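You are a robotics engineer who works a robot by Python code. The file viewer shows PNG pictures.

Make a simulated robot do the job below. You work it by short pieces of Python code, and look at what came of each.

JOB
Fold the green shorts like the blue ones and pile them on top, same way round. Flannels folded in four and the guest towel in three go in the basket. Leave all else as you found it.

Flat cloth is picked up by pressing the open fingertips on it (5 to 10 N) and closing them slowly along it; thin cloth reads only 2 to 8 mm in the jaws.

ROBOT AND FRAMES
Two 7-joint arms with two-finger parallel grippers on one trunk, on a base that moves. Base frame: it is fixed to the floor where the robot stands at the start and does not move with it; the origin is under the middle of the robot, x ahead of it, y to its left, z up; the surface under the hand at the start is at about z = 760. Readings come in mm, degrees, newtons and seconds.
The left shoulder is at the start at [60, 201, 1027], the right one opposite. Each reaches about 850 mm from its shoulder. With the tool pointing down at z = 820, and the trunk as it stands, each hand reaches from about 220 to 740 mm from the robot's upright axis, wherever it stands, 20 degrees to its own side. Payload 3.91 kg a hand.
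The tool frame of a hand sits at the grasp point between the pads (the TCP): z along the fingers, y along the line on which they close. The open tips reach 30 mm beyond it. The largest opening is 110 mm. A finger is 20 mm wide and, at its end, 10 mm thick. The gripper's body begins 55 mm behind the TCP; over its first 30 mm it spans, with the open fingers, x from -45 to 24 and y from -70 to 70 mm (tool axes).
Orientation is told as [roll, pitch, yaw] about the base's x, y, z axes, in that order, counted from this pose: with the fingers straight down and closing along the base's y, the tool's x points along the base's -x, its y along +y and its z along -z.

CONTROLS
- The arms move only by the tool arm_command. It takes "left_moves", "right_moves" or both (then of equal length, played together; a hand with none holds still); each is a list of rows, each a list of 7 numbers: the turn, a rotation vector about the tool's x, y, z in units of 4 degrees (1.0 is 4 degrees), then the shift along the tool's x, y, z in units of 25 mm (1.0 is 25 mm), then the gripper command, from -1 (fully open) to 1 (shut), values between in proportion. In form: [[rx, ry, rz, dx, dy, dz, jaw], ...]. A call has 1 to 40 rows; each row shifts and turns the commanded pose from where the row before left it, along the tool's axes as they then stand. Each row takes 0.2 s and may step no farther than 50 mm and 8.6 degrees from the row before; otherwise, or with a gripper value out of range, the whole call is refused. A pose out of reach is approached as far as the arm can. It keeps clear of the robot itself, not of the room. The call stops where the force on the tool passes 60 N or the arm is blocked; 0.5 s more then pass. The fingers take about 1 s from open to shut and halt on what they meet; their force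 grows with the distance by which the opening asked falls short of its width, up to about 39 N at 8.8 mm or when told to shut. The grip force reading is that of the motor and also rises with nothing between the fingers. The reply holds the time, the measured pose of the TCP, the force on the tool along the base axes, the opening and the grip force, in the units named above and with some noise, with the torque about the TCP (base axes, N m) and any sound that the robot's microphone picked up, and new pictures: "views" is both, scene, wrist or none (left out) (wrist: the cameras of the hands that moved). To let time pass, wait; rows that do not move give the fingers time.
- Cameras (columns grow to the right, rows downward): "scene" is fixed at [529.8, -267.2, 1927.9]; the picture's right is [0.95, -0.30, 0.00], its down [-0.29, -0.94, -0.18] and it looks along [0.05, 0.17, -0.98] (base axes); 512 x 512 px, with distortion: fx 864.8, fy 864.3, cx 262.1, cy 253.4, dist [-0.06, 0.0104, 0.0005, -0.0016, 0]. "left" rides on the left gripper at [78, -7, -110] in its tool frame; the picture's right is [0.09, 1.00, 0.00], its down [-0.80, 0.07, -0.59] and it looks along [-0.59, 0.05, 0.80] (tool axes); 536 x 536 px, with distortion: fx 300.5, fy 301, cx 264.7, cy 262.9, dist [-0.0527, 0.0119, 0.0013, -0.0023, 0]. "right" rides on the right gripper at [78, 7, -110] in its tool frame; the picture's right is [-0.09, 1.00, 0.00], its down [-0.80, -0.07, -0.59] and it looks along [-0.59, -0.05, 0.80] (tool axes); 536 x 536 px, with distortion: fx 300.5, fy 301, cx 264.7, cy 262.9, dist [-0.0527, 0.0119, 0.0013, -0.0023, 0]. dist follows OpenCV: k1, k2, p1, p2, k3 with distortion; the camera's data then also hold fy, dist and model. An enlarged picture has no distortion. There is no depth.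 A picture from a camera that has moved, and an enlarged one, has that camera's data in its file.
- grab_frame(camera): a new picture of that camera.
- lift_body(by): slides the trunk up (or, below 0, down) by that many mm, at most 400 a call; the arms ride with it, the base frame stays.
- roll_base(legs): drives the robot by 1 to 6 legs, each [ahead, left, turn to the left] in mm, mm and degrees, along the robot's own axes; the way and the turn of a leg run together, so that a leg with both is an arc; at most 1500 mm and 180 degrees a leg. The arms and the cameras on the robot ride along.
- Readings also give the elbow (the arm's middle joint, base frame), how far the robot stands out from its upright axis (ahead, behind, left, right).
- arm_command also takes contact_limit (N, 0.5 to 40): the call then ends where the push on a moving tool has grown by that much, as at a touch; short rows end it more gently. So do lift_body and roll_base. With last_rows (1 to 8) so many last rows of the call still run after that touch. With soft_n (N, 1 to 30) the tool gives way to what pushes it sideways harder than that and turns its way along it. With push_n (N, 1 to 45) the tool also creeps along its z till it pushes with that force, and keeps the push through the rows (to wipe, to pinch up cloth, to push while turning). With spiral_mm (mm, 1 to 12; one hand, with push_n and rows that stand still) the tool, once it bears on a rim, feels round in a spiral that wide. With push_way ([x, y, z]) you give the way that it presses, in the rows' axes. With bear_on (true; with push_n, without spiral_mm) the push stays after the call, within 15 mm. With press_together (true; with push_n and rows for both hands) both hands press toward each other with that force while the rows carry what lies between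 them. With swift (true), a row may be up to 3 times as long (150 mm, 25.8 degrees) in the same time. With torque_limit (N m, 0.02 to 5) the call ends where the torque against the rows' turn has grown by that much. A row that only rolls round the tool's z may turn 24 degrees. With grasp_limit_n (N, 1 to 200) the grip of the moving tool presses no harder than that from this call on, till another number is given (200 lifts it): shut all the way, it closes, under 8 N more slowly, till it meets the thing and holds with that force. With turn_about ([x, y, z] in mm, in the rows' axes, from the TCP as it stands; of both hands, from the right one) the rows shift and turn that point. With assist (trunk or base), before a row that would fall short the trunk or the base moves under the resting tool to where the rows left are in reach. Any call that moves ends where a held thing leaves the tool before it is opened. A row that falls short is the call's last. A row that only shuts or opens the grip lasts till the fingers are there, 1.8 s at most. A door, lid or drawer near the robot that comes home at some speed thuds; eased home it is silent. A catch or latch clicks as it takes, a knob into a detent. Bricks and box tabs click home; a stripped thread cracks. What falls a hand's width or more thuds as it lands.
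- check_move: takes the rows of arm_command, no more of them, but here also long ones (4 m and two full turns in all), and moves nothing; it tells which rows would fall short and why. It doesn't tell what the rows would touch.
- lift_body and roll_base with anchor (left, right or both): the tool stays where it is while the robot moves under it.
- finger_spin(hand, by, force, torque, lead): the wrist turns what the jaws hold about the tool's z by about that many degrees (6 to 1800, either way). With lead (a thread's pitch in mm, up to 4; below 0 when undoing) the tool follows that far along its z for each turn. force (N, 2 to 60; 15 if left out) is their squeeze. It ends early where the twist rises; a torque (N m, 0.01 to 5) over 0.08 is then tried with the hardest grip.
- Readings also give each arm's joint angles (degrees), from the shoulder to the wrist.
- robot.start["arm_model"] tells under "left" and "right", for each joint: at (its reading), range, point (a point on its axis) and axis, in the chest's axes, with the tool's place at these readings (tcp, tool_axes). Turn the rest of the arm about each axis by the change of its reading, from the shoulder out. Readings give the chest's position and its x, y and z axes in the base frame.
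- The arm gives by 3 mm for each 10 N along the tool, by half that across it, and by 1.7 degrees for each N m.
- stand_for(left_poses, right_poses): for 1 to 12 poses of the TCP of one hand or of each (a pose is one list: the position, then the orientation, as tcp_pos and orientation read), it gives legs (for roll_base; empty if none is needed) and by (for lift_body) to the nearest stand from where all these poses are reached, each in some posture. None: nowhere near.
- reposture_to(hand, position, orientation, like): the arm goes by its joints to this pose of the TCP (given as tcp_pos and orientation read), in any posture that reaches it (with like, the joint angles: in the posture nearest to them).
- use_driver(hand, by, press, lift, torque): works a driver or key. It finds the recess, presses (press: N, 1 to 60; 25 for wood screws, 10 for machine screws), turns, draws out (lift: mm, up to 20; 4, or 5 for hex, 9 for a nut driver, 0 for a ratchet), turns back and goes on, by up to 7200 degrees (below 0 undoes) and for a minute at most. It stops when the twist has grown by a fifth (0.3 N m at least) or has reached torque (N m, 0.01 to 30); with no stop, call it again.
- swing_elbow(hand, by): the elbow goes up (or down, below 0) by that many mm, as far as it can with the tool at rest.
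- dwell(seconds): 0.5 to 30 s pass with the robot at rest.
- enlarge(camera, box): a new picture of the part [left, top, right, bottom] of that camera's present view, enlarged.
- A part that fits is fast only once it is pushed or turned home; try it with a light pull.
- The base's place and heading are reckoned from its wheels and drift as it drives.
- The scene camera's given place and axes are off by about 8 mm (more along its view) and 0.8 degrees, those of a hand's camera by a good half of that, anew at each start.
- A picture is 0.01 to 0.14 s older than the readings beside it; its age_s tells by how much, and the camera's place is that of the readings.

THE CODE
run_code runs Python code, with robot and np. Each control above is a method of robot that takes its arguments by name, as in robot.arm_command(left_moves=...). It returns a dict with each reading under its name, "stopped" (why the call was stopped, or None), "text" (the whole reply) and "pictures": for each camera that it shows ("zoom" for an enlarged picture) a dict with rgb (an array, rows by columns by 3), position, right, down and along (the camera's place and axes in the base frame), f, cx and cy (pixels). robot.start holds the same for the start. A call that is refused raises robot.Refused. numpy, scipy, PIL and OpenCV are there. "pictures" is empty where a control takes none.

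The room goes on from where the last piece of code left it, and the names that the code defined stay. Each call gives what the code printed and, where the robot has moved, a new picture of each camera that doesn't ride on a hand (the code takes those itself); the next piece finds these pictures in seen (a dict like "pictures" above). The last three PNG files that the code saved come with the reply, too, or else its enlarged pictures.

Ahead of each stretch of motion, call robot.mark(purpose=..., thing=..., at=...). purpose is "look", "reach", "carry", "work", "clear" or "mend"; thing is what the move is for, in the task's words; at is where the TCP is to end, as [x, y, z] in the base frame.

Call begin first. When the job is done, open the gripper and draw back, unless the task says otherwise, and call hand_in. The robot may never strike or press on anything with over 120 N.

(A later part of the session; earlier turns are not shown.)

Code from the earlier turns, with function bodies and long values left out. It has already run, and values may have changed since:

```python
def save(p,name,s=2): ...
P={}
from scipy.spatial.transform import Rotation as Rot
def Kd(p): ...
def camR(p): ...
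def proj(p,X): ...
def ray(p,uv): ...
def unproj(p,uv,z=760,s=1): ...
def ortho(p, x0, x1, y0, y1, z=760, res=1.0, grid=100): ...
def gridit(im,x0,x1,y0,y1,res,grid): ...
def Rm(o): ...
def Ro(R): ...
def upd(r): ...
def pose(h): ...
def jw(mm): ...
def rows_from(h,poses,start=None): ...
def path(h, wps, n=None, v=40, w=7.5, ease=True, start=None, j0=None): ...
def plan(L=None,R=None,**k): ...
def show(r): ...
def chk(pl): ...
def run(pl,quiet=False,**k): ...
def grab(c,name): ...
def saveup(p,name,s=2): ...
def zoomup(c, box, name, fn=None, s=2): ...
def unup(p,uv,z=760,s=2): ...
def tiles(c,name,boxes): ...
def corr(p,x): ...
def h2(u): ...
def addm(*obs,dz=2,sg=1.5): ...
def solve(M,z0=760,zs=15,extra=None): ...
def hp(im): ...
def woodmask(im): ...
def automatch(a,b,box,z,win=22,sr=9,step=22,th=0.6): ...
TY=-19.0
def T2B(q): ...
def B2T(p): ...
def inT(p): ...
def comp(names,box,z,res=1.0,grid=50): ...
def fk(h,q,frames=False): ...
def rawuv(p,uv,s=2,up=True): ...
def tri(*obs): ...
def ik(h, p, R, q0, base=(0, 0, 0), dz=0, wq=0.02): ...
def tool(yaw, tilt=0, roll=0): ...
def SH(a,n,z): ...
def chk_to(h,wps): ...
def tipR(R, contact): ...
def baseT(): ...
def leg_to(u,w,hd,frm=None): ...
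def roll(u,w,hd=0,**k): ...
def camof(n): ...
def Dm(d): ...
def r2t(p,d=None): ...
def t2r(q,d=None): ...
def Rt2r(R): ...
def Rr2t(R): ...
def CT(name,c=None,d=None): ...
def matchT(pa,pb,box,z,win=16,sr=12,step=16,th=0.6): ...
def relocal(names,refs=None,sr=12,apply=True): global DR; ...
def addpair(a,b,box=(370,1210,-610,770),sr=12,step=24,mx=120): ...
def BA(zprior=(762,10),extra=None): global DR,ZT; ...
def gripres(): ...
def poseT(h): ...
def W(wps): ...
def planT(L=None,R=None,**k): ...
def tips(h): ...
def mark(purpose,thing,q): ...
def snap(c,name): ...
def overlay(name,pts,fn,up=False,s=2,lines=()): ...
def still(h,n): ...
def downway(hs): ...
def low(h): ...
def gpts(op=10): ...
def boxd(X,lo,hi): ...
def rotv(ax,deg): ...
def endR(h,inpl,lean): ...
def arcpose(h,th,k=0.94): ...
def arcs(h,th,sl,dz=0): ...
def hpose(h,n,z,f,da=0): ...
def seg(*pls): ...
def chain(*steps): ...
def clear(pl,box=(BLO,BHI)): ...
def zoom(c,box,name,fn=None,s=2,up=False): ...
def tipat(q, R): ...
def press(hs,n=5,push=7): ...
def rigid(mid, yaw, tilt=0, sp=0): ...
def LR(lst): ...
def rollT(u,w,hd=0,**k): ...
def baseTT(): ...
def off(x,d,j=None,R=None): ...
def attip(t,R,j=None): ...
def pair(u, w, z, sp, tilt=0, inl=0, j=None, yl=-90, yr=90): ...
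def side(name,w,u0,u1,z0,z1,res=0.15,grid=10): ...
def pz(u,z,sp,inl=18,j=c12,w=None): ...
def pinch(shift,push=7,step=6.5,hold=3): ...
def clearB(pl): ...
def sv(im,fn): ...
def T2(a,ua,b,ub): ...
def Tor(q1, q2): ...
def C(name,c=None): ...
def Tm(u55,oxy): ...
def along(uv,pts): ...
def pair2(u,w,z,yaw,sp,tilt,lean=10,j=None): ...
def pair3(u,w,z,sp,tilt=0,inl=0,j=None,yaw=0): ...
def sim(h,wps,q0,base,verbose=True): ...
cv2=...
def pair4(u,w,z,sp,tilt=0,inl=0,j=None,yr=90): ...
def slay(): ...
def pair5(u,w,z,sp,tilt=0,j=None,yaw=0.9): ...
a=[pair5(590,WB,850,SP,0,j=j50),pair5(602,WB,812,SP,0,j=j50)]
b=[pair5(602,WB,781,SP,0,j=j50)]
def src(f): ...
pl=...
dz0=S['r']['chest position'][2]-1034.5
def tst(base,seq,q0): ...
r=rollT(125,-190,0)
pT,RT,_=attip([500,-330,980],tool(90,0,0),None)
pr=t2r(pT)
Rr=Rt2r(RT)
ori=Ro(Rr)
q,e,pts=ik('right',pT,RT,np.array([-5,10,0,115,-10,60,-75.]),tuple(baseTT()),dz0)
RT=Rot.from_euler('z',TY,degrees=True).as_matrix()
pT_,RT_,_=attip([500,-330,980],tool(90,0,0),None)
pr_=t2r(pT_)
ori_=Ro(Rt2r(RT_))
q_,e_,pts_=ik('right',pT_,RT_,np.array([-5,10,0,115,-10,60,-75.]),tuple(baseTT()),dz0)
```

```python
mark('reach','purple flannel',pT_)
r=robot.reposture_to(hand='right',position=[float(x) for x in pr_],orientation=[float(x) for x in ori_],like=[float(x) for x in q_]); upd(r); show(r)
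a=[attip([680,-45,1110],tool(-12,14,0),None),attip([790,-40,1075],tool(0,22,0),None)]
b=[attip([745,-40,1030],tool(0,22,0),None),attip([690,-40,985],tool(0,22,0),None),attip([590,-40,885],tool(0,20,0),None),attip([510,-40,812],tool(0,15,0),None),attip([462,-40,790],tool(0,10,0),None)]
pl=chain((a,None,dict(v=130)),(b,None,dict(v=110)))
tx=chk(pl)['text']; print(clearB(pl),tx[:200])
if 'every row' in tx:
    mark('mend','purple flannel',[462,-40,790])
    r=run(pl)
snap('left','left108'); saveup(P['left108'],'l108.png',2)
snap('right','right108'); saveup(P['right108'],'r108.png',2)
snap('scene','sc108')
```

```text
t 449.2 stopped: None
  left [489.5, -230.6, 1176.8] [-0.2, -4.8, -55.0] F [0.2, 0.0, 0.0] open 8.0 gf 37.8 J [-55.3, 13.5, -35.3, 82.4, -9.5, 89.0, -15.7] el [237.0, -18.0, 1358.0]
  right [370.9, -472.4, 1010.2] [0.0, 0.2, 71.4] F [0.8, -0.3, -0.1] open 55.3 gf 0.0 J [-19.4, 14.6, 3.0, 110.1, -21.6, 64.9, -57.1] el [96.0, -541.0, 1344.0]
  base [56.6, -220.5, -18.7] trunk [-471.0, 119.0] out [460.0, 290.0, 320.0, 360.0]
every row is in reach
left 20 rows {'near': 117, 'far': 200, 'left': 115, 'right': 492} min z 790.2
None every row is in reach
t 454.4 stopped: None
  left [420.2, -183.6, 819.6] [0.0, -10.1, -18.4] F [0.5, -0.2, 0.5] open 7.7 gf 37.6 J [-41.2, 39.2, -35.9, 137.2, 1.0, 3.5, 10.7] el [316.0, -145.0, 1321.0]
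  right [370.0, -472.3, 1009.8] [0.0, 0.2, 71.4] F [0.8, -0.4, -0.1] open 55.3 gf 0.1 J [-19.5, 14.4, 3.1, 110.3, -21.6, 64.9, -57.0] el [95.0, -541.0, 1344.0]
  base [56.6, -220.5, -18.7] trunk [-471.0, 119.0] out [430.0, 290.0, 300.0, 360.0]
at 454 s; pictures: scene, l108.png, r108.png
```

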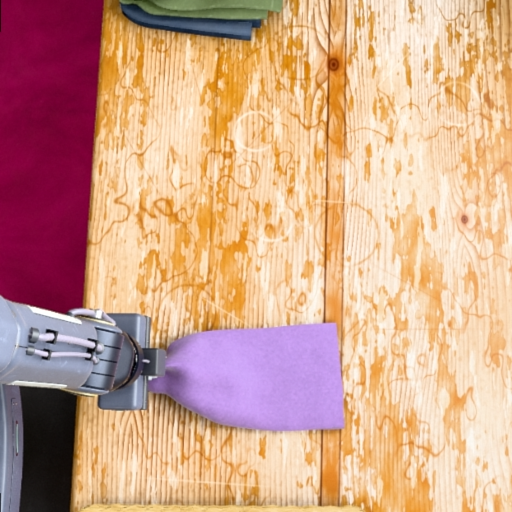

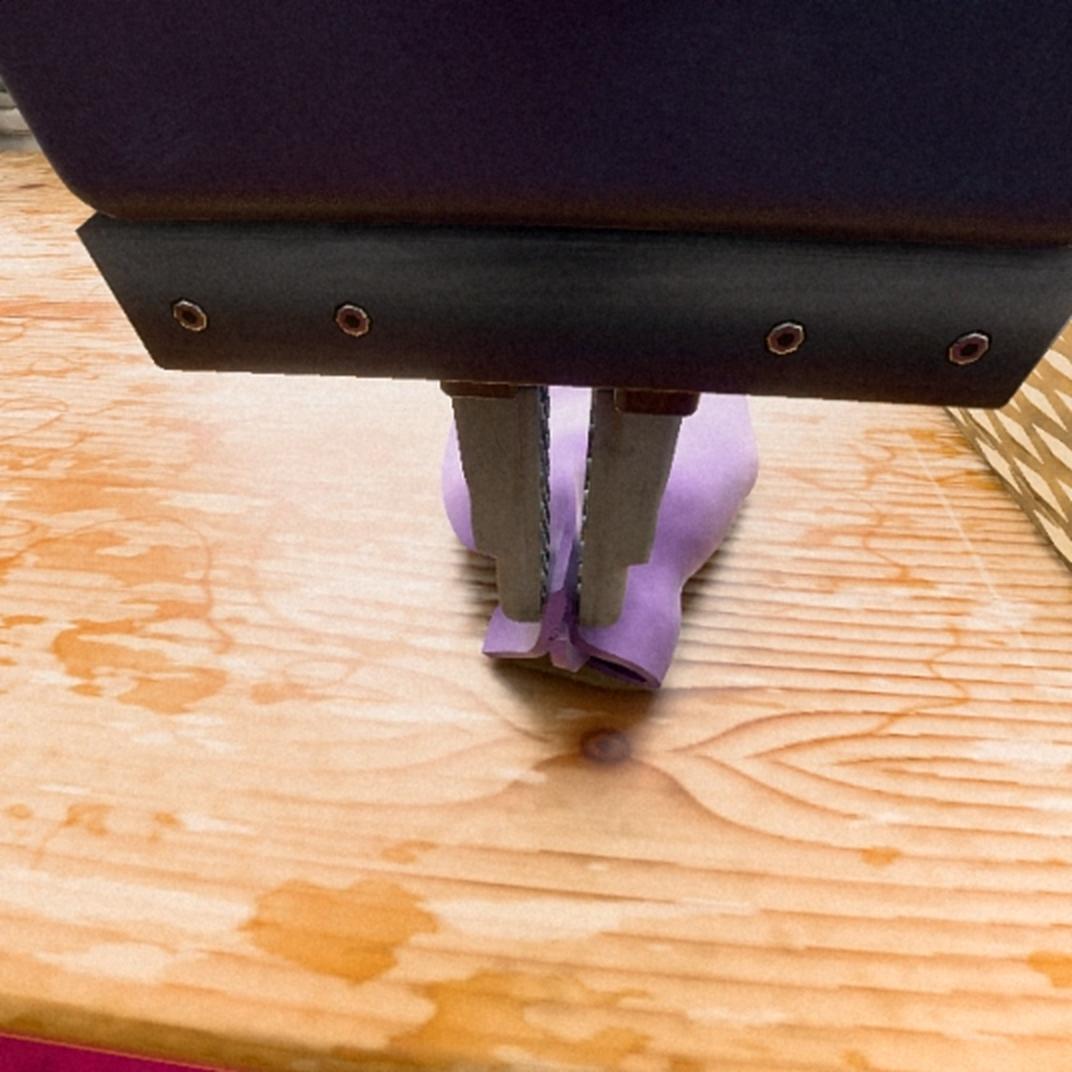

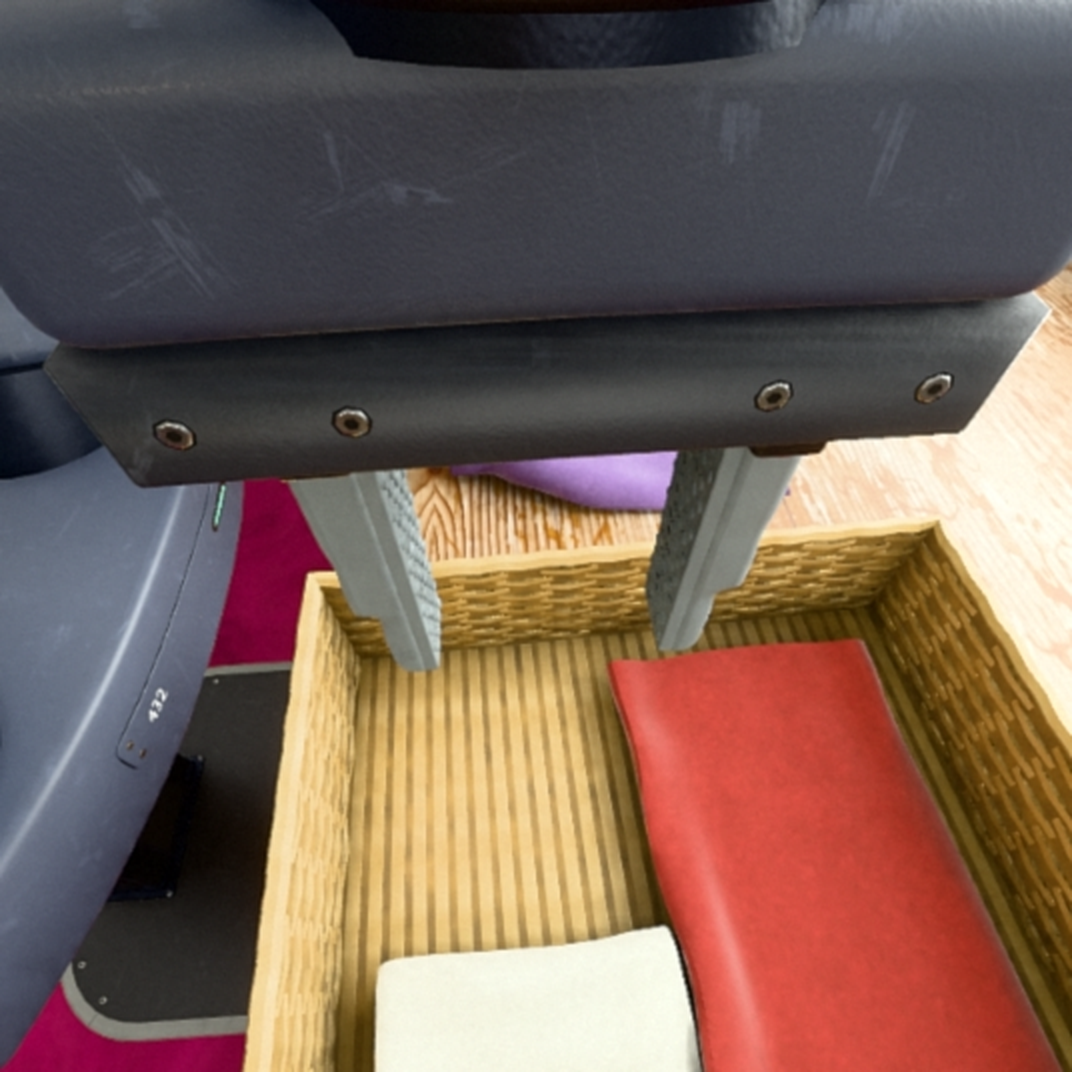

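```python
a=[attip([456,-40,769],tool(0,3,0),None)]
o1=[attip([456,-29,768.5],tool(0,3,0),jw(68))]
u1=[attip([462,-24,800],tool(-3,3,0),jw(74)),attip([500,60,900],tool(-45,0,0),jw(80))]
pl=chain((a,None,dict(v=50)),(o1,None,dict(n=9)),(u1,None,dict(v=120)))
tx=chk(pl)['text']; print(clearB(pl),tx[:200])
mark('clear','purple flannel',[500,60,900])
r=run(pl)
snap('left','left109'); saveup(P['left109'],'l109.png',2)
snap('scene','sc109')
zoom('scene',[120,280,380,480],'sc109z',fn='a.png')
```

```text
every row is in reach
left 17 rows {'near': 118, 'far': 261, 'left': 114, 'right': 492} min z 770.0
None every row is in reach
t 458.3 stopped: None
  left [493.6, -101.0, 929.4] [-0.2, -0.1, -63.4] F [0.0, 0.3, 0.1] open 79.2 gf 0.0 J [-25.6, 16.6, -33.4, 118.2, -14.9, 46.5, -40.9] el [284.0, -13.0, 1346.0]
  right [370.2, -471.9, 1009.9] [0.0, 0.2, 71.4] F [0.6, -0.4, -0.2] open 55.3 gf 0.0 J [-19.4, 14.5, 3.0, 110.3, -21.6, 64.8, -57.0] el [95.0, -541.0, 1344.0]
  base [56.6, -220.5, -18.7] trunk [-471.0, 119.0] out [430.0, 290.0, 330.0, 360.0]
at 458 s; pictures: scene, l109.png, a.png
```

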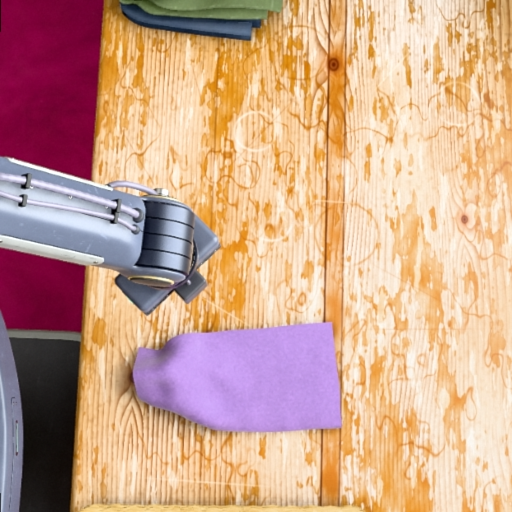

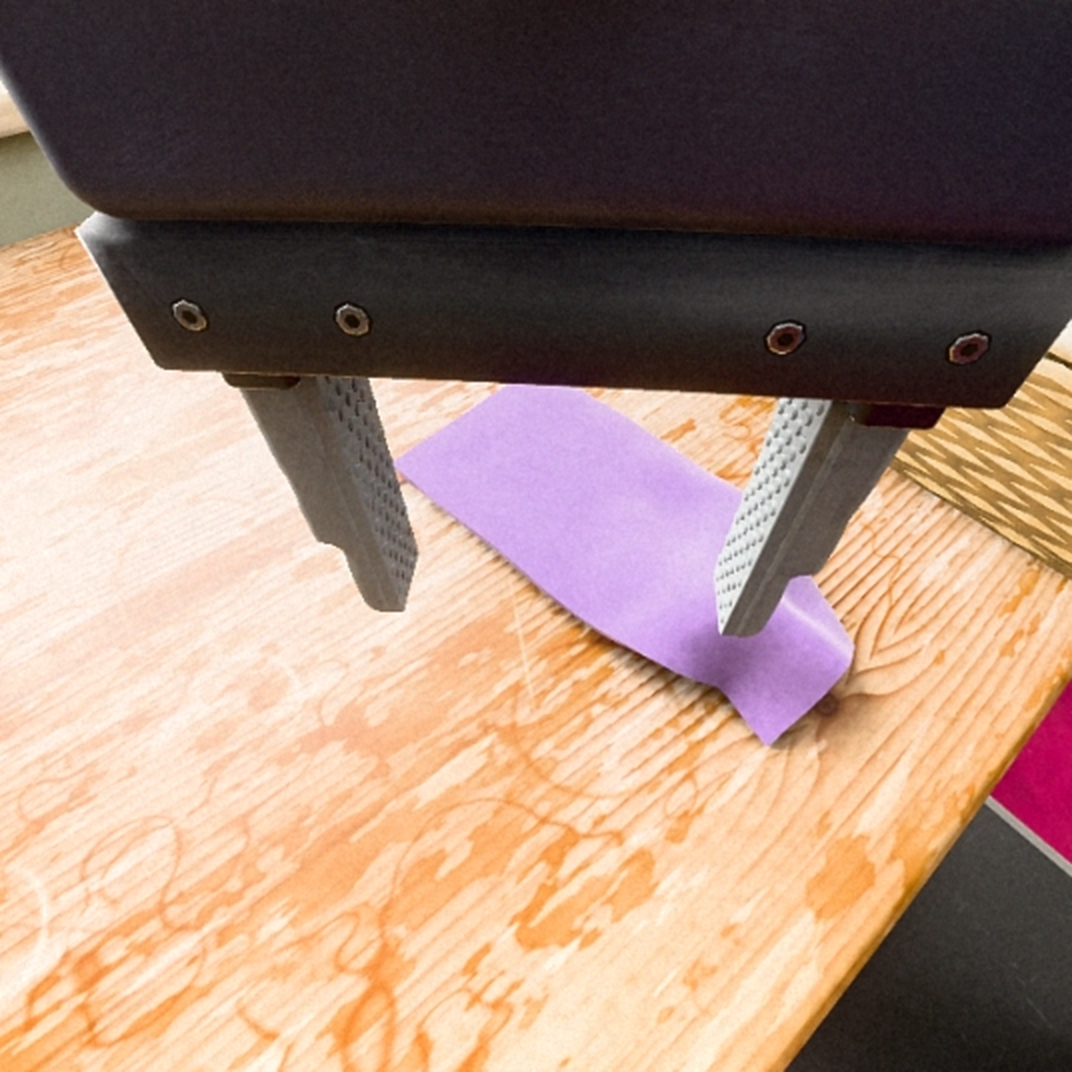

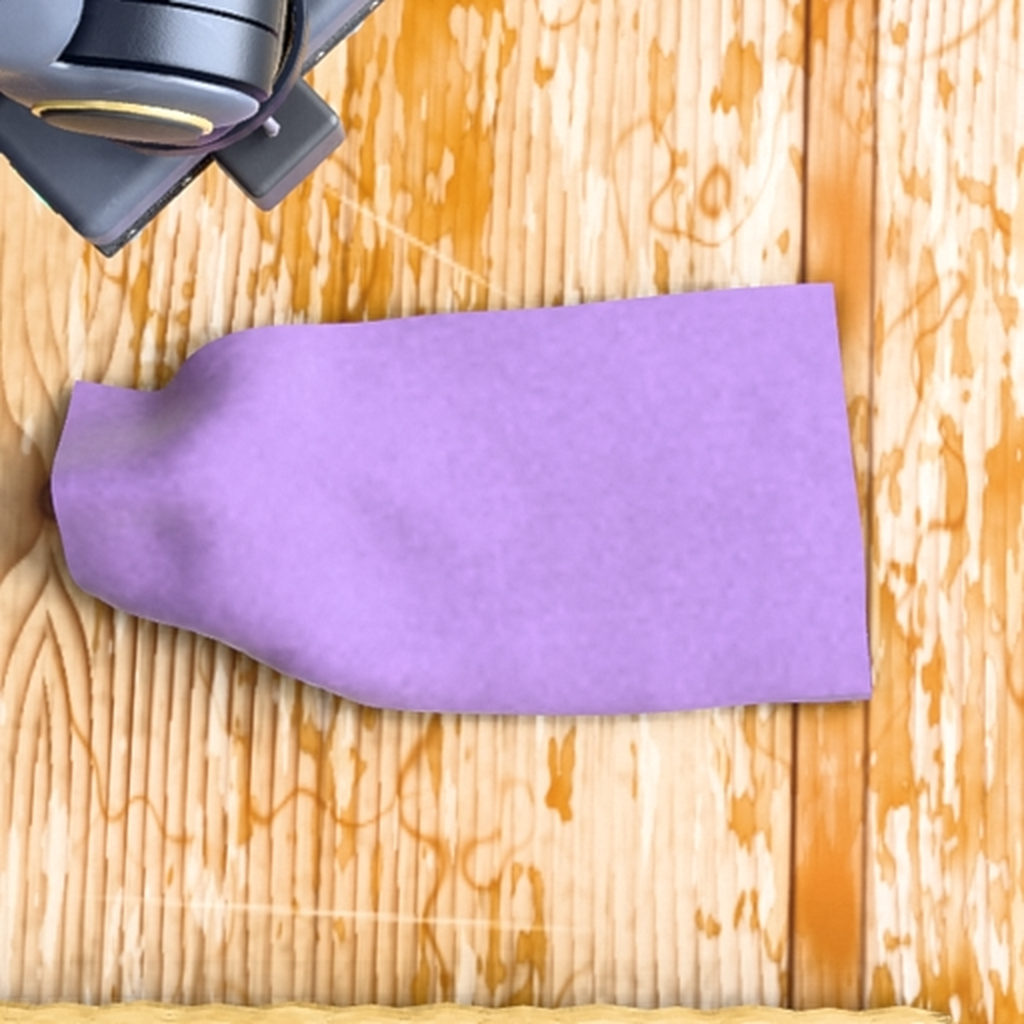

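```python
zoomup('left',[640,560,880,800],'left109a',fn='a.png')
zoomup('left',[380,400,660,680],'left109b',fn='b.png')
sv(ortho(CT('sc109z'),400,760,-160,80,z=768,res=0.4,grid=50),'c.png')
```

```text
at 458 s; pictures: a.png, b.png, c.png
```

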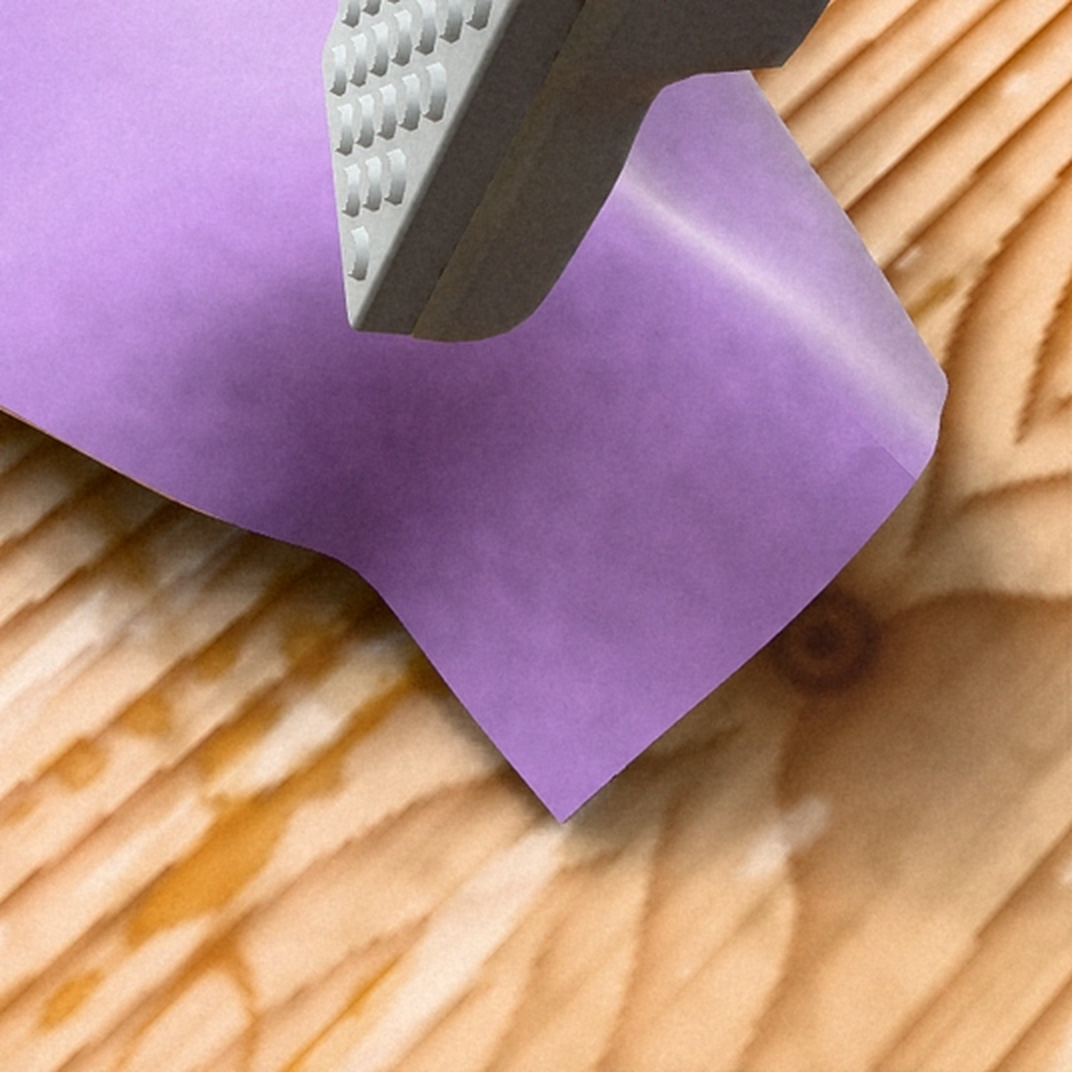

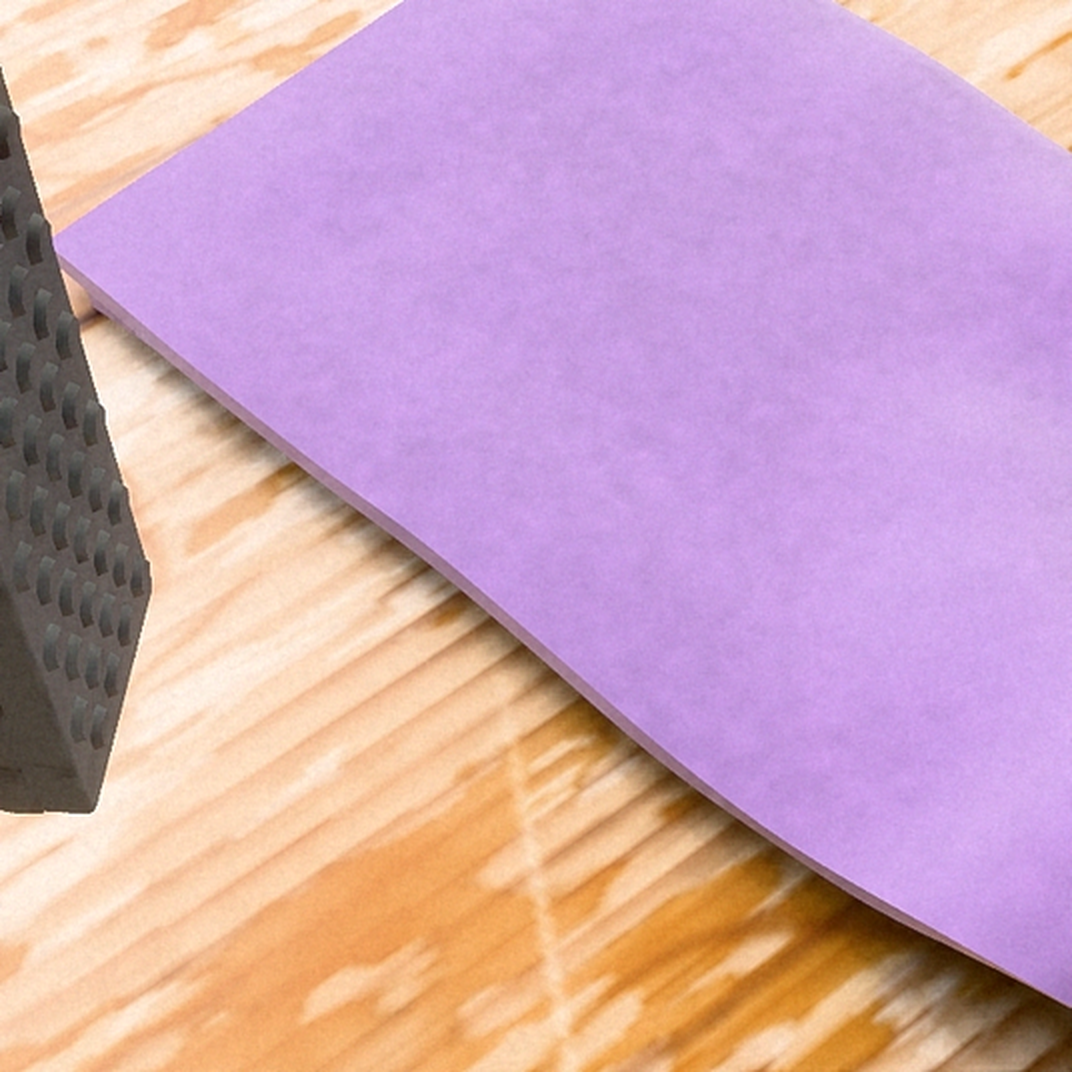

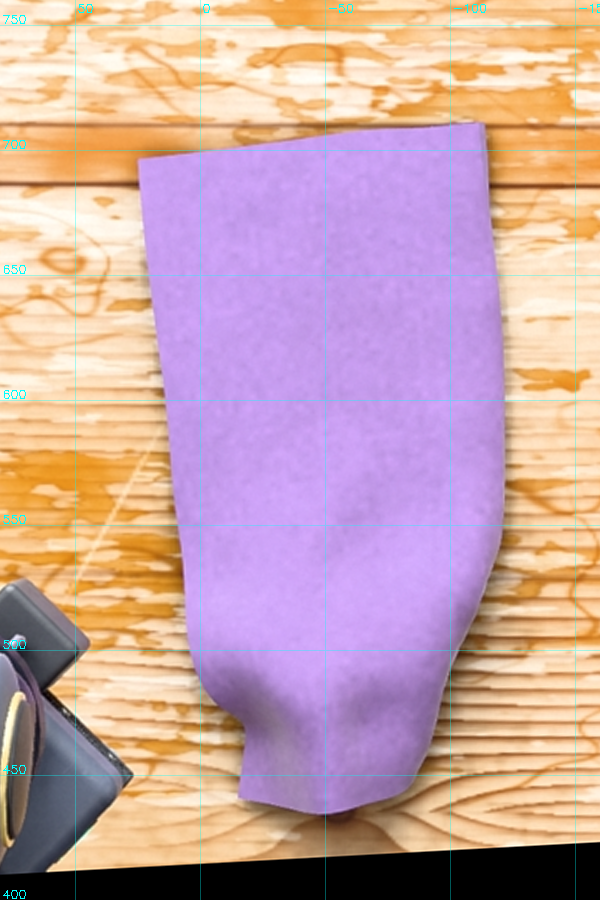

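```python
def pmask(rgb):
    x=rgb.astype(int); return ((x[...,2]>x[...,1]+35)&(x[...,2]>x[...,0]+10)&(x[...,0]>x[...,1]+10)).astype(np.uint8)
for n_ in P:
    if not n_.startswith('sc'): continue
    try:
        p_=CT(n_); m_=pmask(p_['rgb'])
        cs,_=cv2.findContours(m_,cv2.RETR_EXTERNAL,cv2.CHAIN_APPROX_NONE)
        if not cs: continue
        cc=max(cs,key=cv2.contourArea)
        if cv2.contourArea(cc)<2000: continue
        w3=unproj(p_,cc[:,0,:].astype(float),765)[:,:2].astype(np.float32)
        rr_=cv2.minAreaRect(w3); print(n_,np.round(rr_[0]),np.round(rr_[1]),round(rr_[2],1),round(cv2.contourArea(w3)))
    except Exception as ex: print(n_,ex)
```

```text
sc61 [832. 438.] [185. 112.] 2.3 12122
sczs61 [835. 487.] [157. 159.] 38.8 14948
sc68 [716. 169.] [ 68. 314.] 1.5 8571
sc69 [624.  69.] [268. 272.] 1.5 57849
sc70 [612.  64.] [276. 275.] 4.3 64555
sc72 [623.  70.] [241. 272.] 0.4 45435
sc73 [666.  67.] [277. 139.] 89.8 35932
sc74 [666.  67.] [139. 276.] 0.1 37036
sc75 [667.  10.] [163. 135.] 87.7 12858
sczs82 [735.  93.] [41. 33.] 76.5 822
sc108 [583. -54.] [254. 138.] 4.5 27585
sc109 [571. -56.] [270. 138.] 5.5 30738
sc109z [571. -56.] [271. 139.] 5.5 31468
at 458 s; pictures: none, as the robot has not moved
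```

```python
j80=jw(80)
for sp_,ln_ in [(88,6),(88,8),(84,8),(84,10),(80,10)]:
    w1=pair3(555,-62,900,150,0,ln_,j80,5.5); w2=pair3(562,-58,830,sp_,0,ln_,j80,5.5); w3=pair3(562,-58,778,sp_,0,ln_,j80,5.5)
    pl=planT(*LR([w1,w2,w3]),v=140)
    print(sp_,ln_); clearB(pl); print(chk(pl)['text'][:400])
```

```text
88 6
left 24 rows {'near': 187, 'far': 201, 'left': 155, 'right': 533} min z 778.9
right 24 rows {'near': 134, 'far': 132, 'left': 36, 'right': 284} min z 778.9
hands apart 16
every row is in reach
every row is in reach
88 8
left 24 rows {'near': 190, 'far': 204, 'left': 158, 'right': 536} min z 778.6
right 24 rows {'near': 132, 'far': 130, 'left': 33, 'right': 284} min z 778.6
hands apart 23
every row is in reach
every row is in reach
84 8
left 24 rows {'near': 188, 'far': 202, 'left': 156, 'right': 534} min z 778.6
right 24 rows {'near': 133, 'far': 131, 'left': 33, 'right': 284} min z 778.6
hands apart 19
every row is in reach
every row is in reach
84 10
left 24 rows {'near': 191, 'far': 205, 'left': 159, 'right': 537} min z 778.2
right 24 rows {'near': 132, 'far': 129, 'left': 29, 'right': 284} min z 778.2
hands apart 25
every row is in reach
every row is in reach
80 10
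left 24 rows {'near': 189, 'far': 203, 'left': 157, 'right': 535} min z 778.2
right 24 rows {'near': 133, 'far': 130, 'left': 29, 'right': 284} min z 778.2
hands apart 21
every row is in reach
every row is in reach
at 458 s; pictures: scene
```

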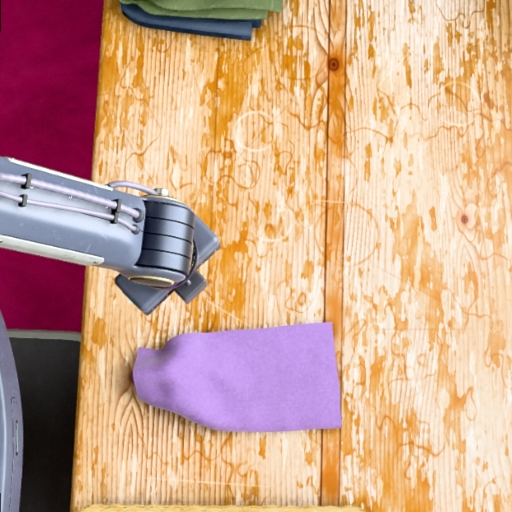

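```python
w1=pair3(555,-62,900,150,0,8,j80,5.5); w2=pair3(562,-58,825,86,0,8,j80,5.5)
pl=planT(*LR([w1,w2]),v=150)
tx=chk(pl)['text']; clearB(pl)
mark('reach','purple flannel',[562,-58,825])
r=run(pl)
snap('left','left110'); snap('right','right110')
saveup(P['left110'],'l110.png',2); saveup(P['right110'],'r110.png',2)
print(tips('left'),tips('right'))
```

```text
every row is in reach
left 11 rows {'near': 198, 'far': 211, 'left': 167, 'right': 538} min z 825.6
right 11 rows {'near': 134, 'far': 140, 'left': 72, 'right': 291} min z 825.6
hands apart 21
t 461.6 stopped: None
  left [526.4, -188.1, 854.7] [0.0, -7.7, -102.8] F [0.1, 0.0, 0.1] open 79.2 gf 0.2 J [-13.9, 34.4, -17.9, 110.8, -4.2, 35.0, -81.5] el [370.0, -63.0, 1304.0]
  right [504.7, -279.2, 855.5] [0.0, -8.2, 77.2] F [0.8, -0.4, -0.3] open 78.2 gf 0.1 J [-29.3, 56.1, 6.9, 88.3, -21.6, 45.2, -45.8] el [300.0, -452.0, 1251.0]
  base [56.6, -220.5, -18.7] trunk [-471.0, 119.0] out [500.0, 290.0, 310.0, 300.0]
[559.  -15.2 825. ] [ 566.3 -100.2  825.8]
at 462 s; pictures: scene, l110.png, r110.png
```

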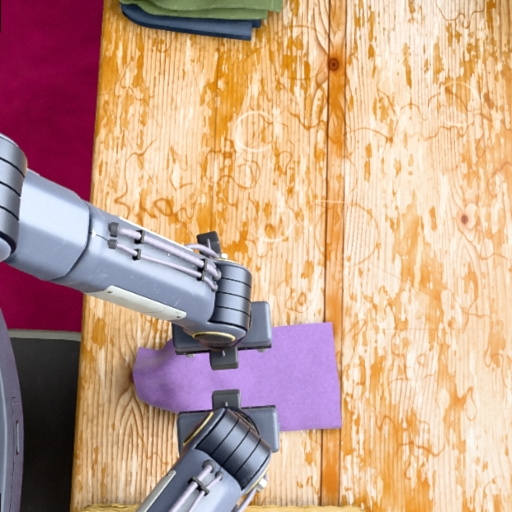

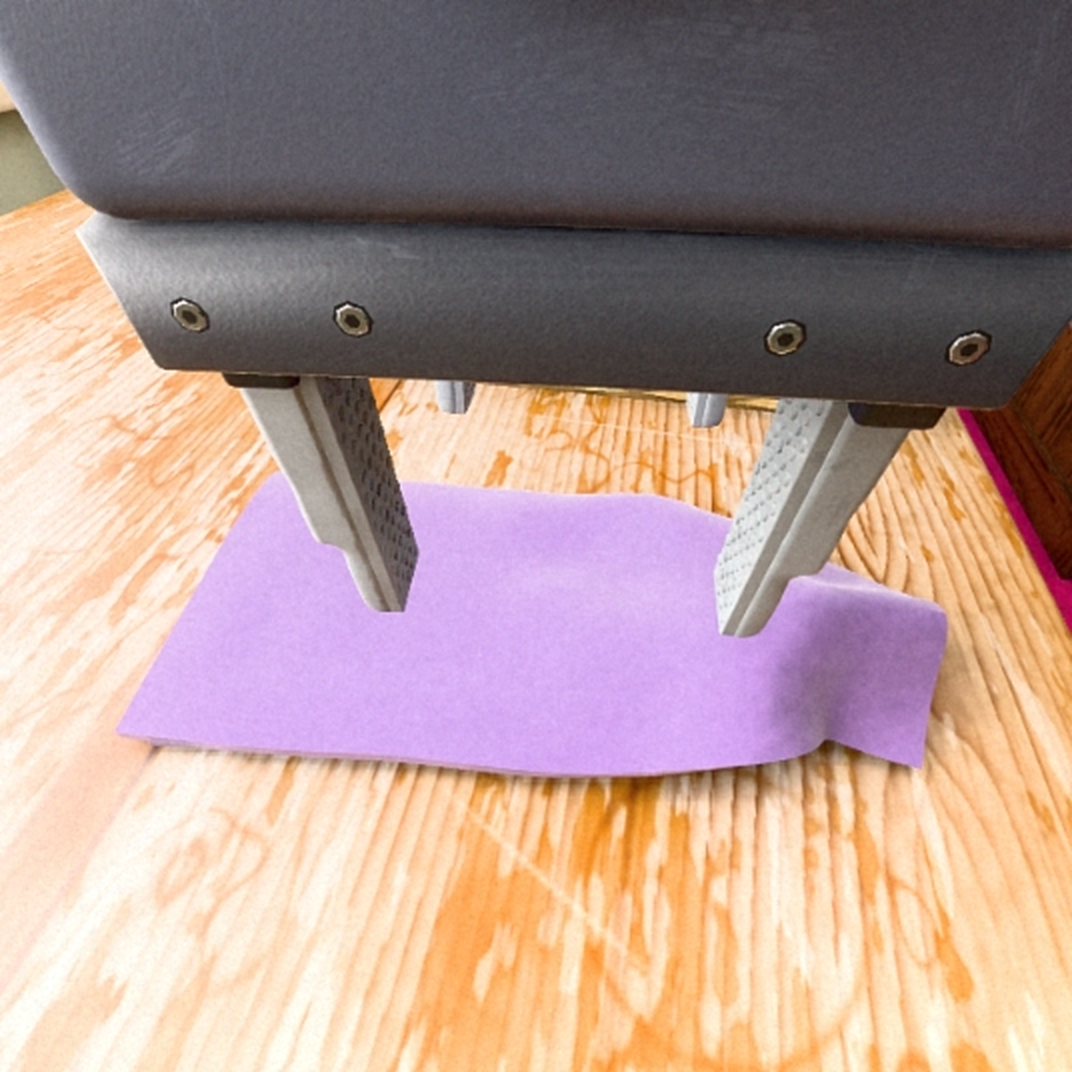

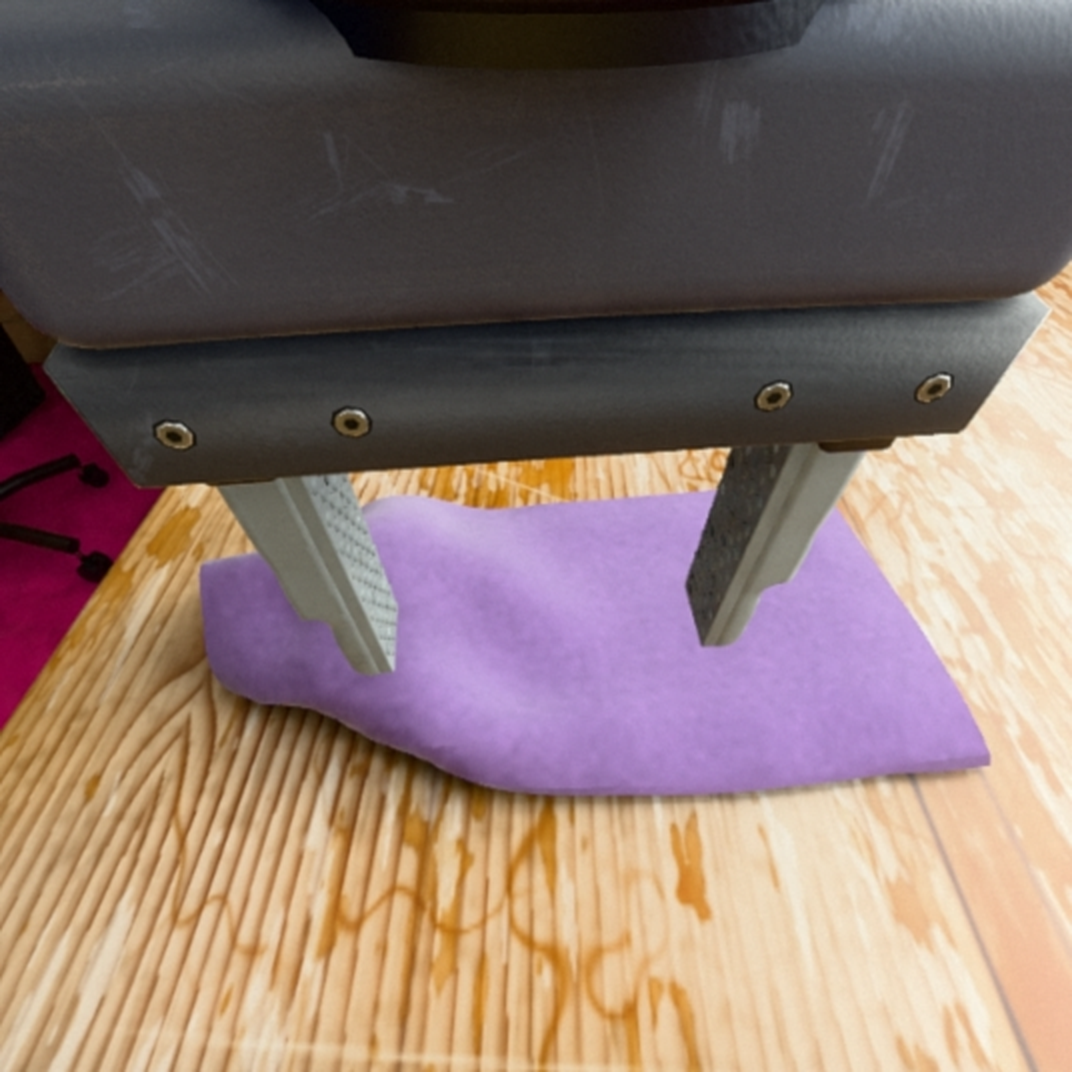

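```python
zoomup('left',[90,640,530,860],'left110a',fn='a.png')
zoomup('left',[500,620,960,860],'left110b',fn='b.png')
cl=CT('left110');cr=CT('right110')
print('c4',T2(cl,(921,769),cr,(200,567)))
print('far right',T2(cl,(272,474),cr,(990,762)))
for uv in [(116,733),(150,746),(400,760),(600,775),(750,765),(825,742)]: print(uv,unup(cl,uv,768))
for uv in [(990,762),(700,795),(520,790),(420,757),(300,708),(225,685)]: print(uv,unup(cr,uv,766))
```

```text
c4 (array([424.3, -21.7, 759.1]), [11.5, 11.5])
far right (array([ 712. , -110.4,  764.3]), [0.2, 0.2])
(116, 733) [[695.6  24.5 768. ]]
(150, 746) [[681.7  26.1 768. ]]
(400, 760) [[601.4  14.2 768. ]]
(600, 775) [[540.1   7.2 768. ]]
(750, 765) [[495.   -4.2 768. ]]
(825, 742) [[471.  -16.1 768. ]]
(990, 762) [[ 710.5 -111.3  766. ]]
(700, 795) [[ 613.8 -120.6  766. ]]
(520, 790) [[ 557.7 -119.   766. ]]
(420, 757) [[ 524.5 -108.3  766. ]]
(300, 708) [[479.4 -90.9 766. ]]
(225, 685) [[448.7 -82.1 766. ]]
at 462 s; pictures: a.png, b.png
```

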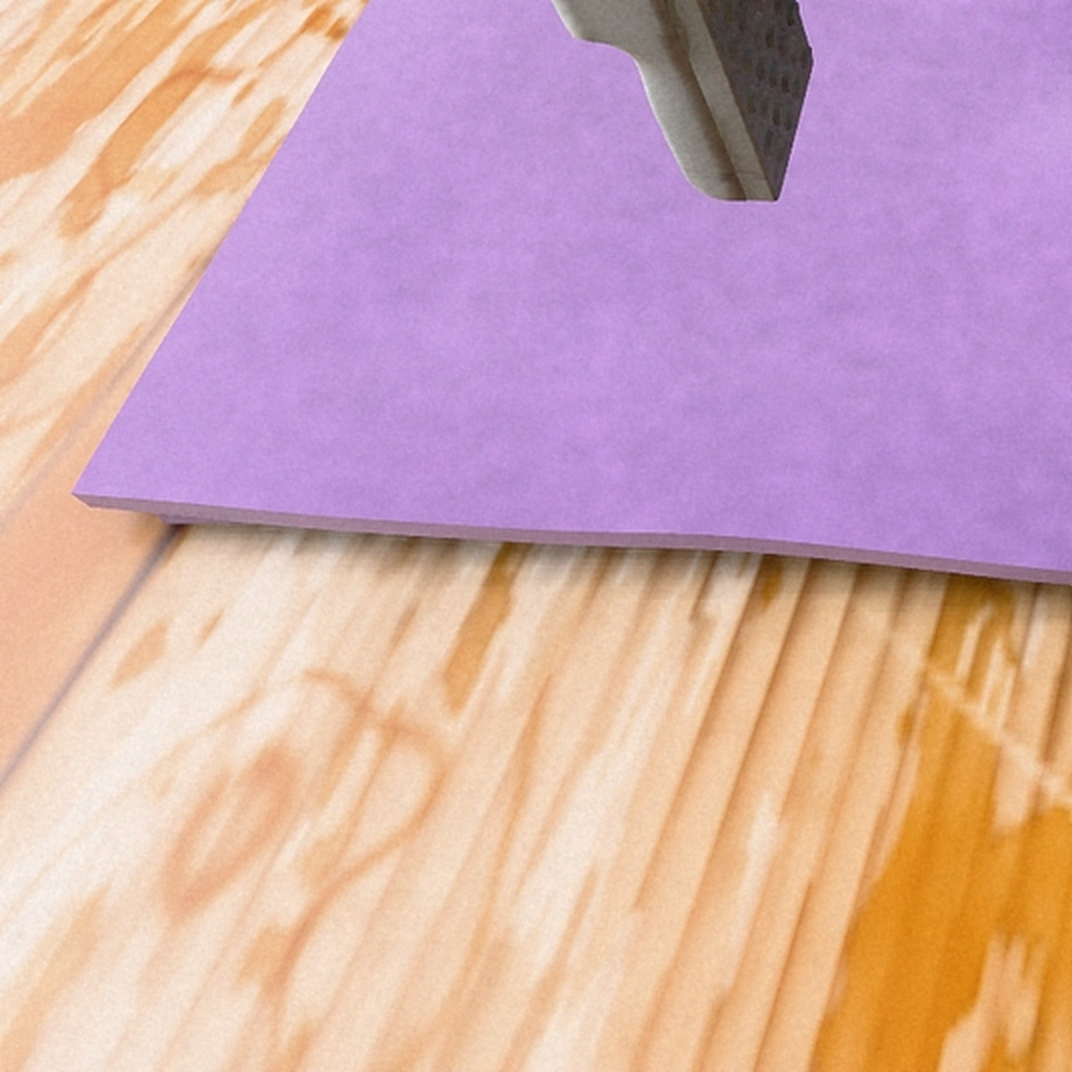

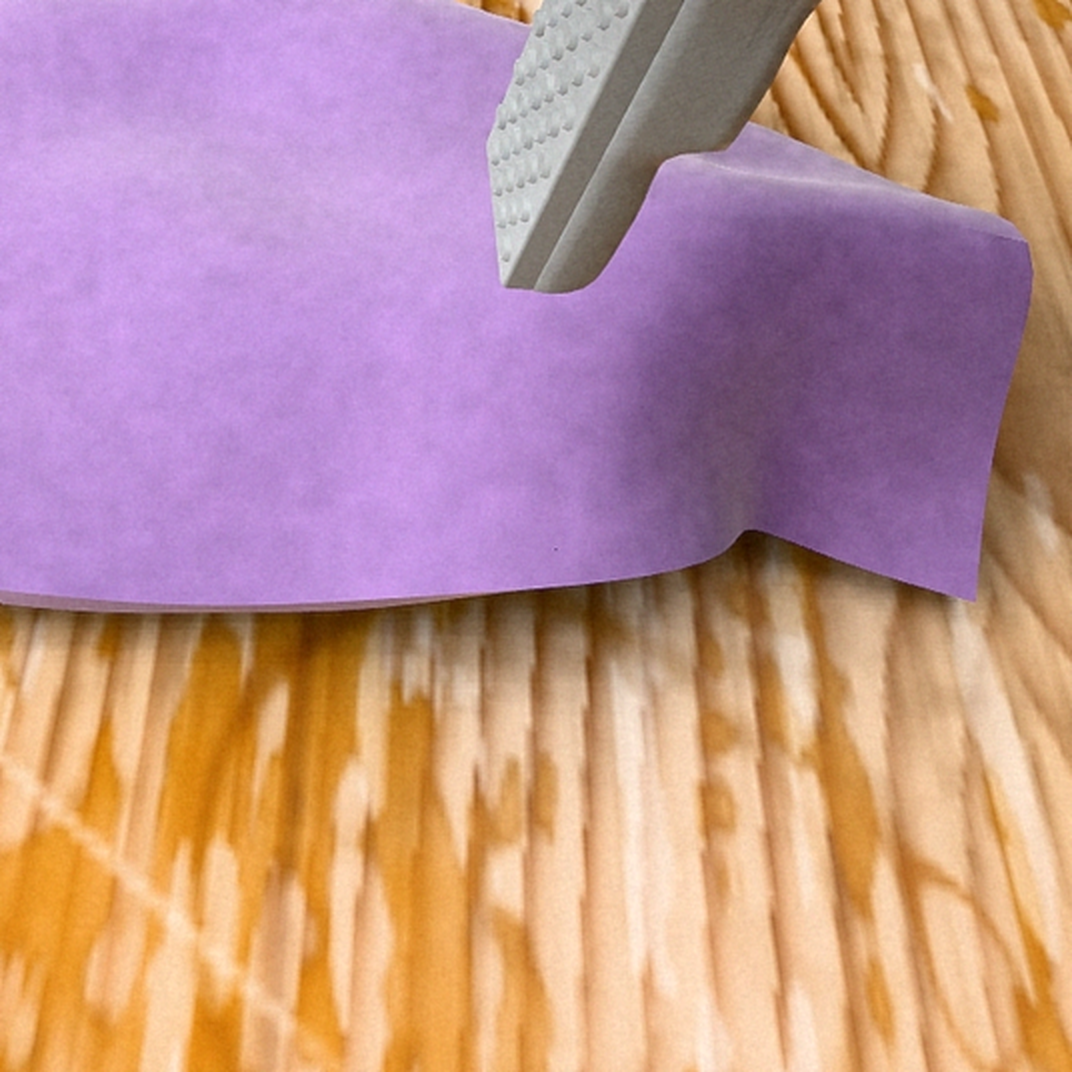

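```python
j76=jw(77)
w3=pair3(563,-59,790,81,0,9,j76,5.5); w4=pair3(563,-59,772,81,0,9,j76,5.5)
pl=planT(*LR([w3,w4]),v=70)
tx=chk(pl)['text']; clearB(pl)
mark('work','purple flannel',[563,-59,768])
r=run(pl,quiet=True)
press(['left','right'],n=4,push=8)
pinch({'left':[0,0,0],'right':[0,0,0]},push=8.5,step=5.5)
snap('left','left111'); snap('right','right111')
saveup(P['left111'],'l111.png',2); saveup(P['right111'],'r111.png',2)
```

```text
every row is in reach
left 2 rows {'near': 189, 'far': 201, 'left': 155, 'right': 533} min z 772.4
right 2 rows {'near': 134, 'far': 128, 'left': 25, 'right': 353} min z 772.4
hands apart 18
t 464.5 stopped: None
  left [525.7, -190.8, 799.4] [-0.3, -9.0, -102.7] F [0.5, -0.6, 6.1] open 76.3 gf 0.0 J [-8.1, 42.4, -14.7, 110.5, -2.6, 26.7, -84.4] el [409.0, -73.0, 1272.0]
  right [504.9, -278.8, 797.0] [-0.2, -9.0, 77.2] F [-0.7, -0.3, 7.5] open 77.2 gf 0.1 J [-27.9, 62.9, 5.4, 88.5, -23.4, 37.4, -45.6] el [325.0, -445.0, 1220.0]
  base [56.6, -220.5, -18.7] trunk [-471.0, 119.0] out [500.0, 290.0, 310.0, 300.0]
{'left': (array([559.1, -18.7, 769.8]), np.float64(768.5)), 'right': (array([566.4, -99.4, 767.4]), np.float64(766.1))}
t 469.2 stopped: None
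  left [525.3, -191.5, 800.2] [0.1, -9.5, -103.1] F [-0.8, -2.1, 8.8] open 9.2 gf 38.7 J [-7.4, 42.0, -14.0, 110.8, -2.7, 26.3, -84.9] el [409.0, -70.0, 1273.0]
  right [505.4, -278.2, 796.8] [-0.5, -9.1, 77.5] F [-0.7, 1.0, 9.8] open 10.0 gf 38.8 J [-27.9, 63.0, 5.4, 88.5, -23.6, 37.2, -45.7] el [325.0, -444.0, 1220.0]
  base [56.6, -220.6, -18.7] trunk [-471.0, 119.0] out [500.0, 290.0, 320.0, 300.0]
{'left': (array([559.1, -19.7, 770.6]), np.float64(769.3)), 'right': (array([566.8, -98.6, 767.2]), np.float64(765.9))}
at 469 s; pictures: scene, l111.png, r111.png
```

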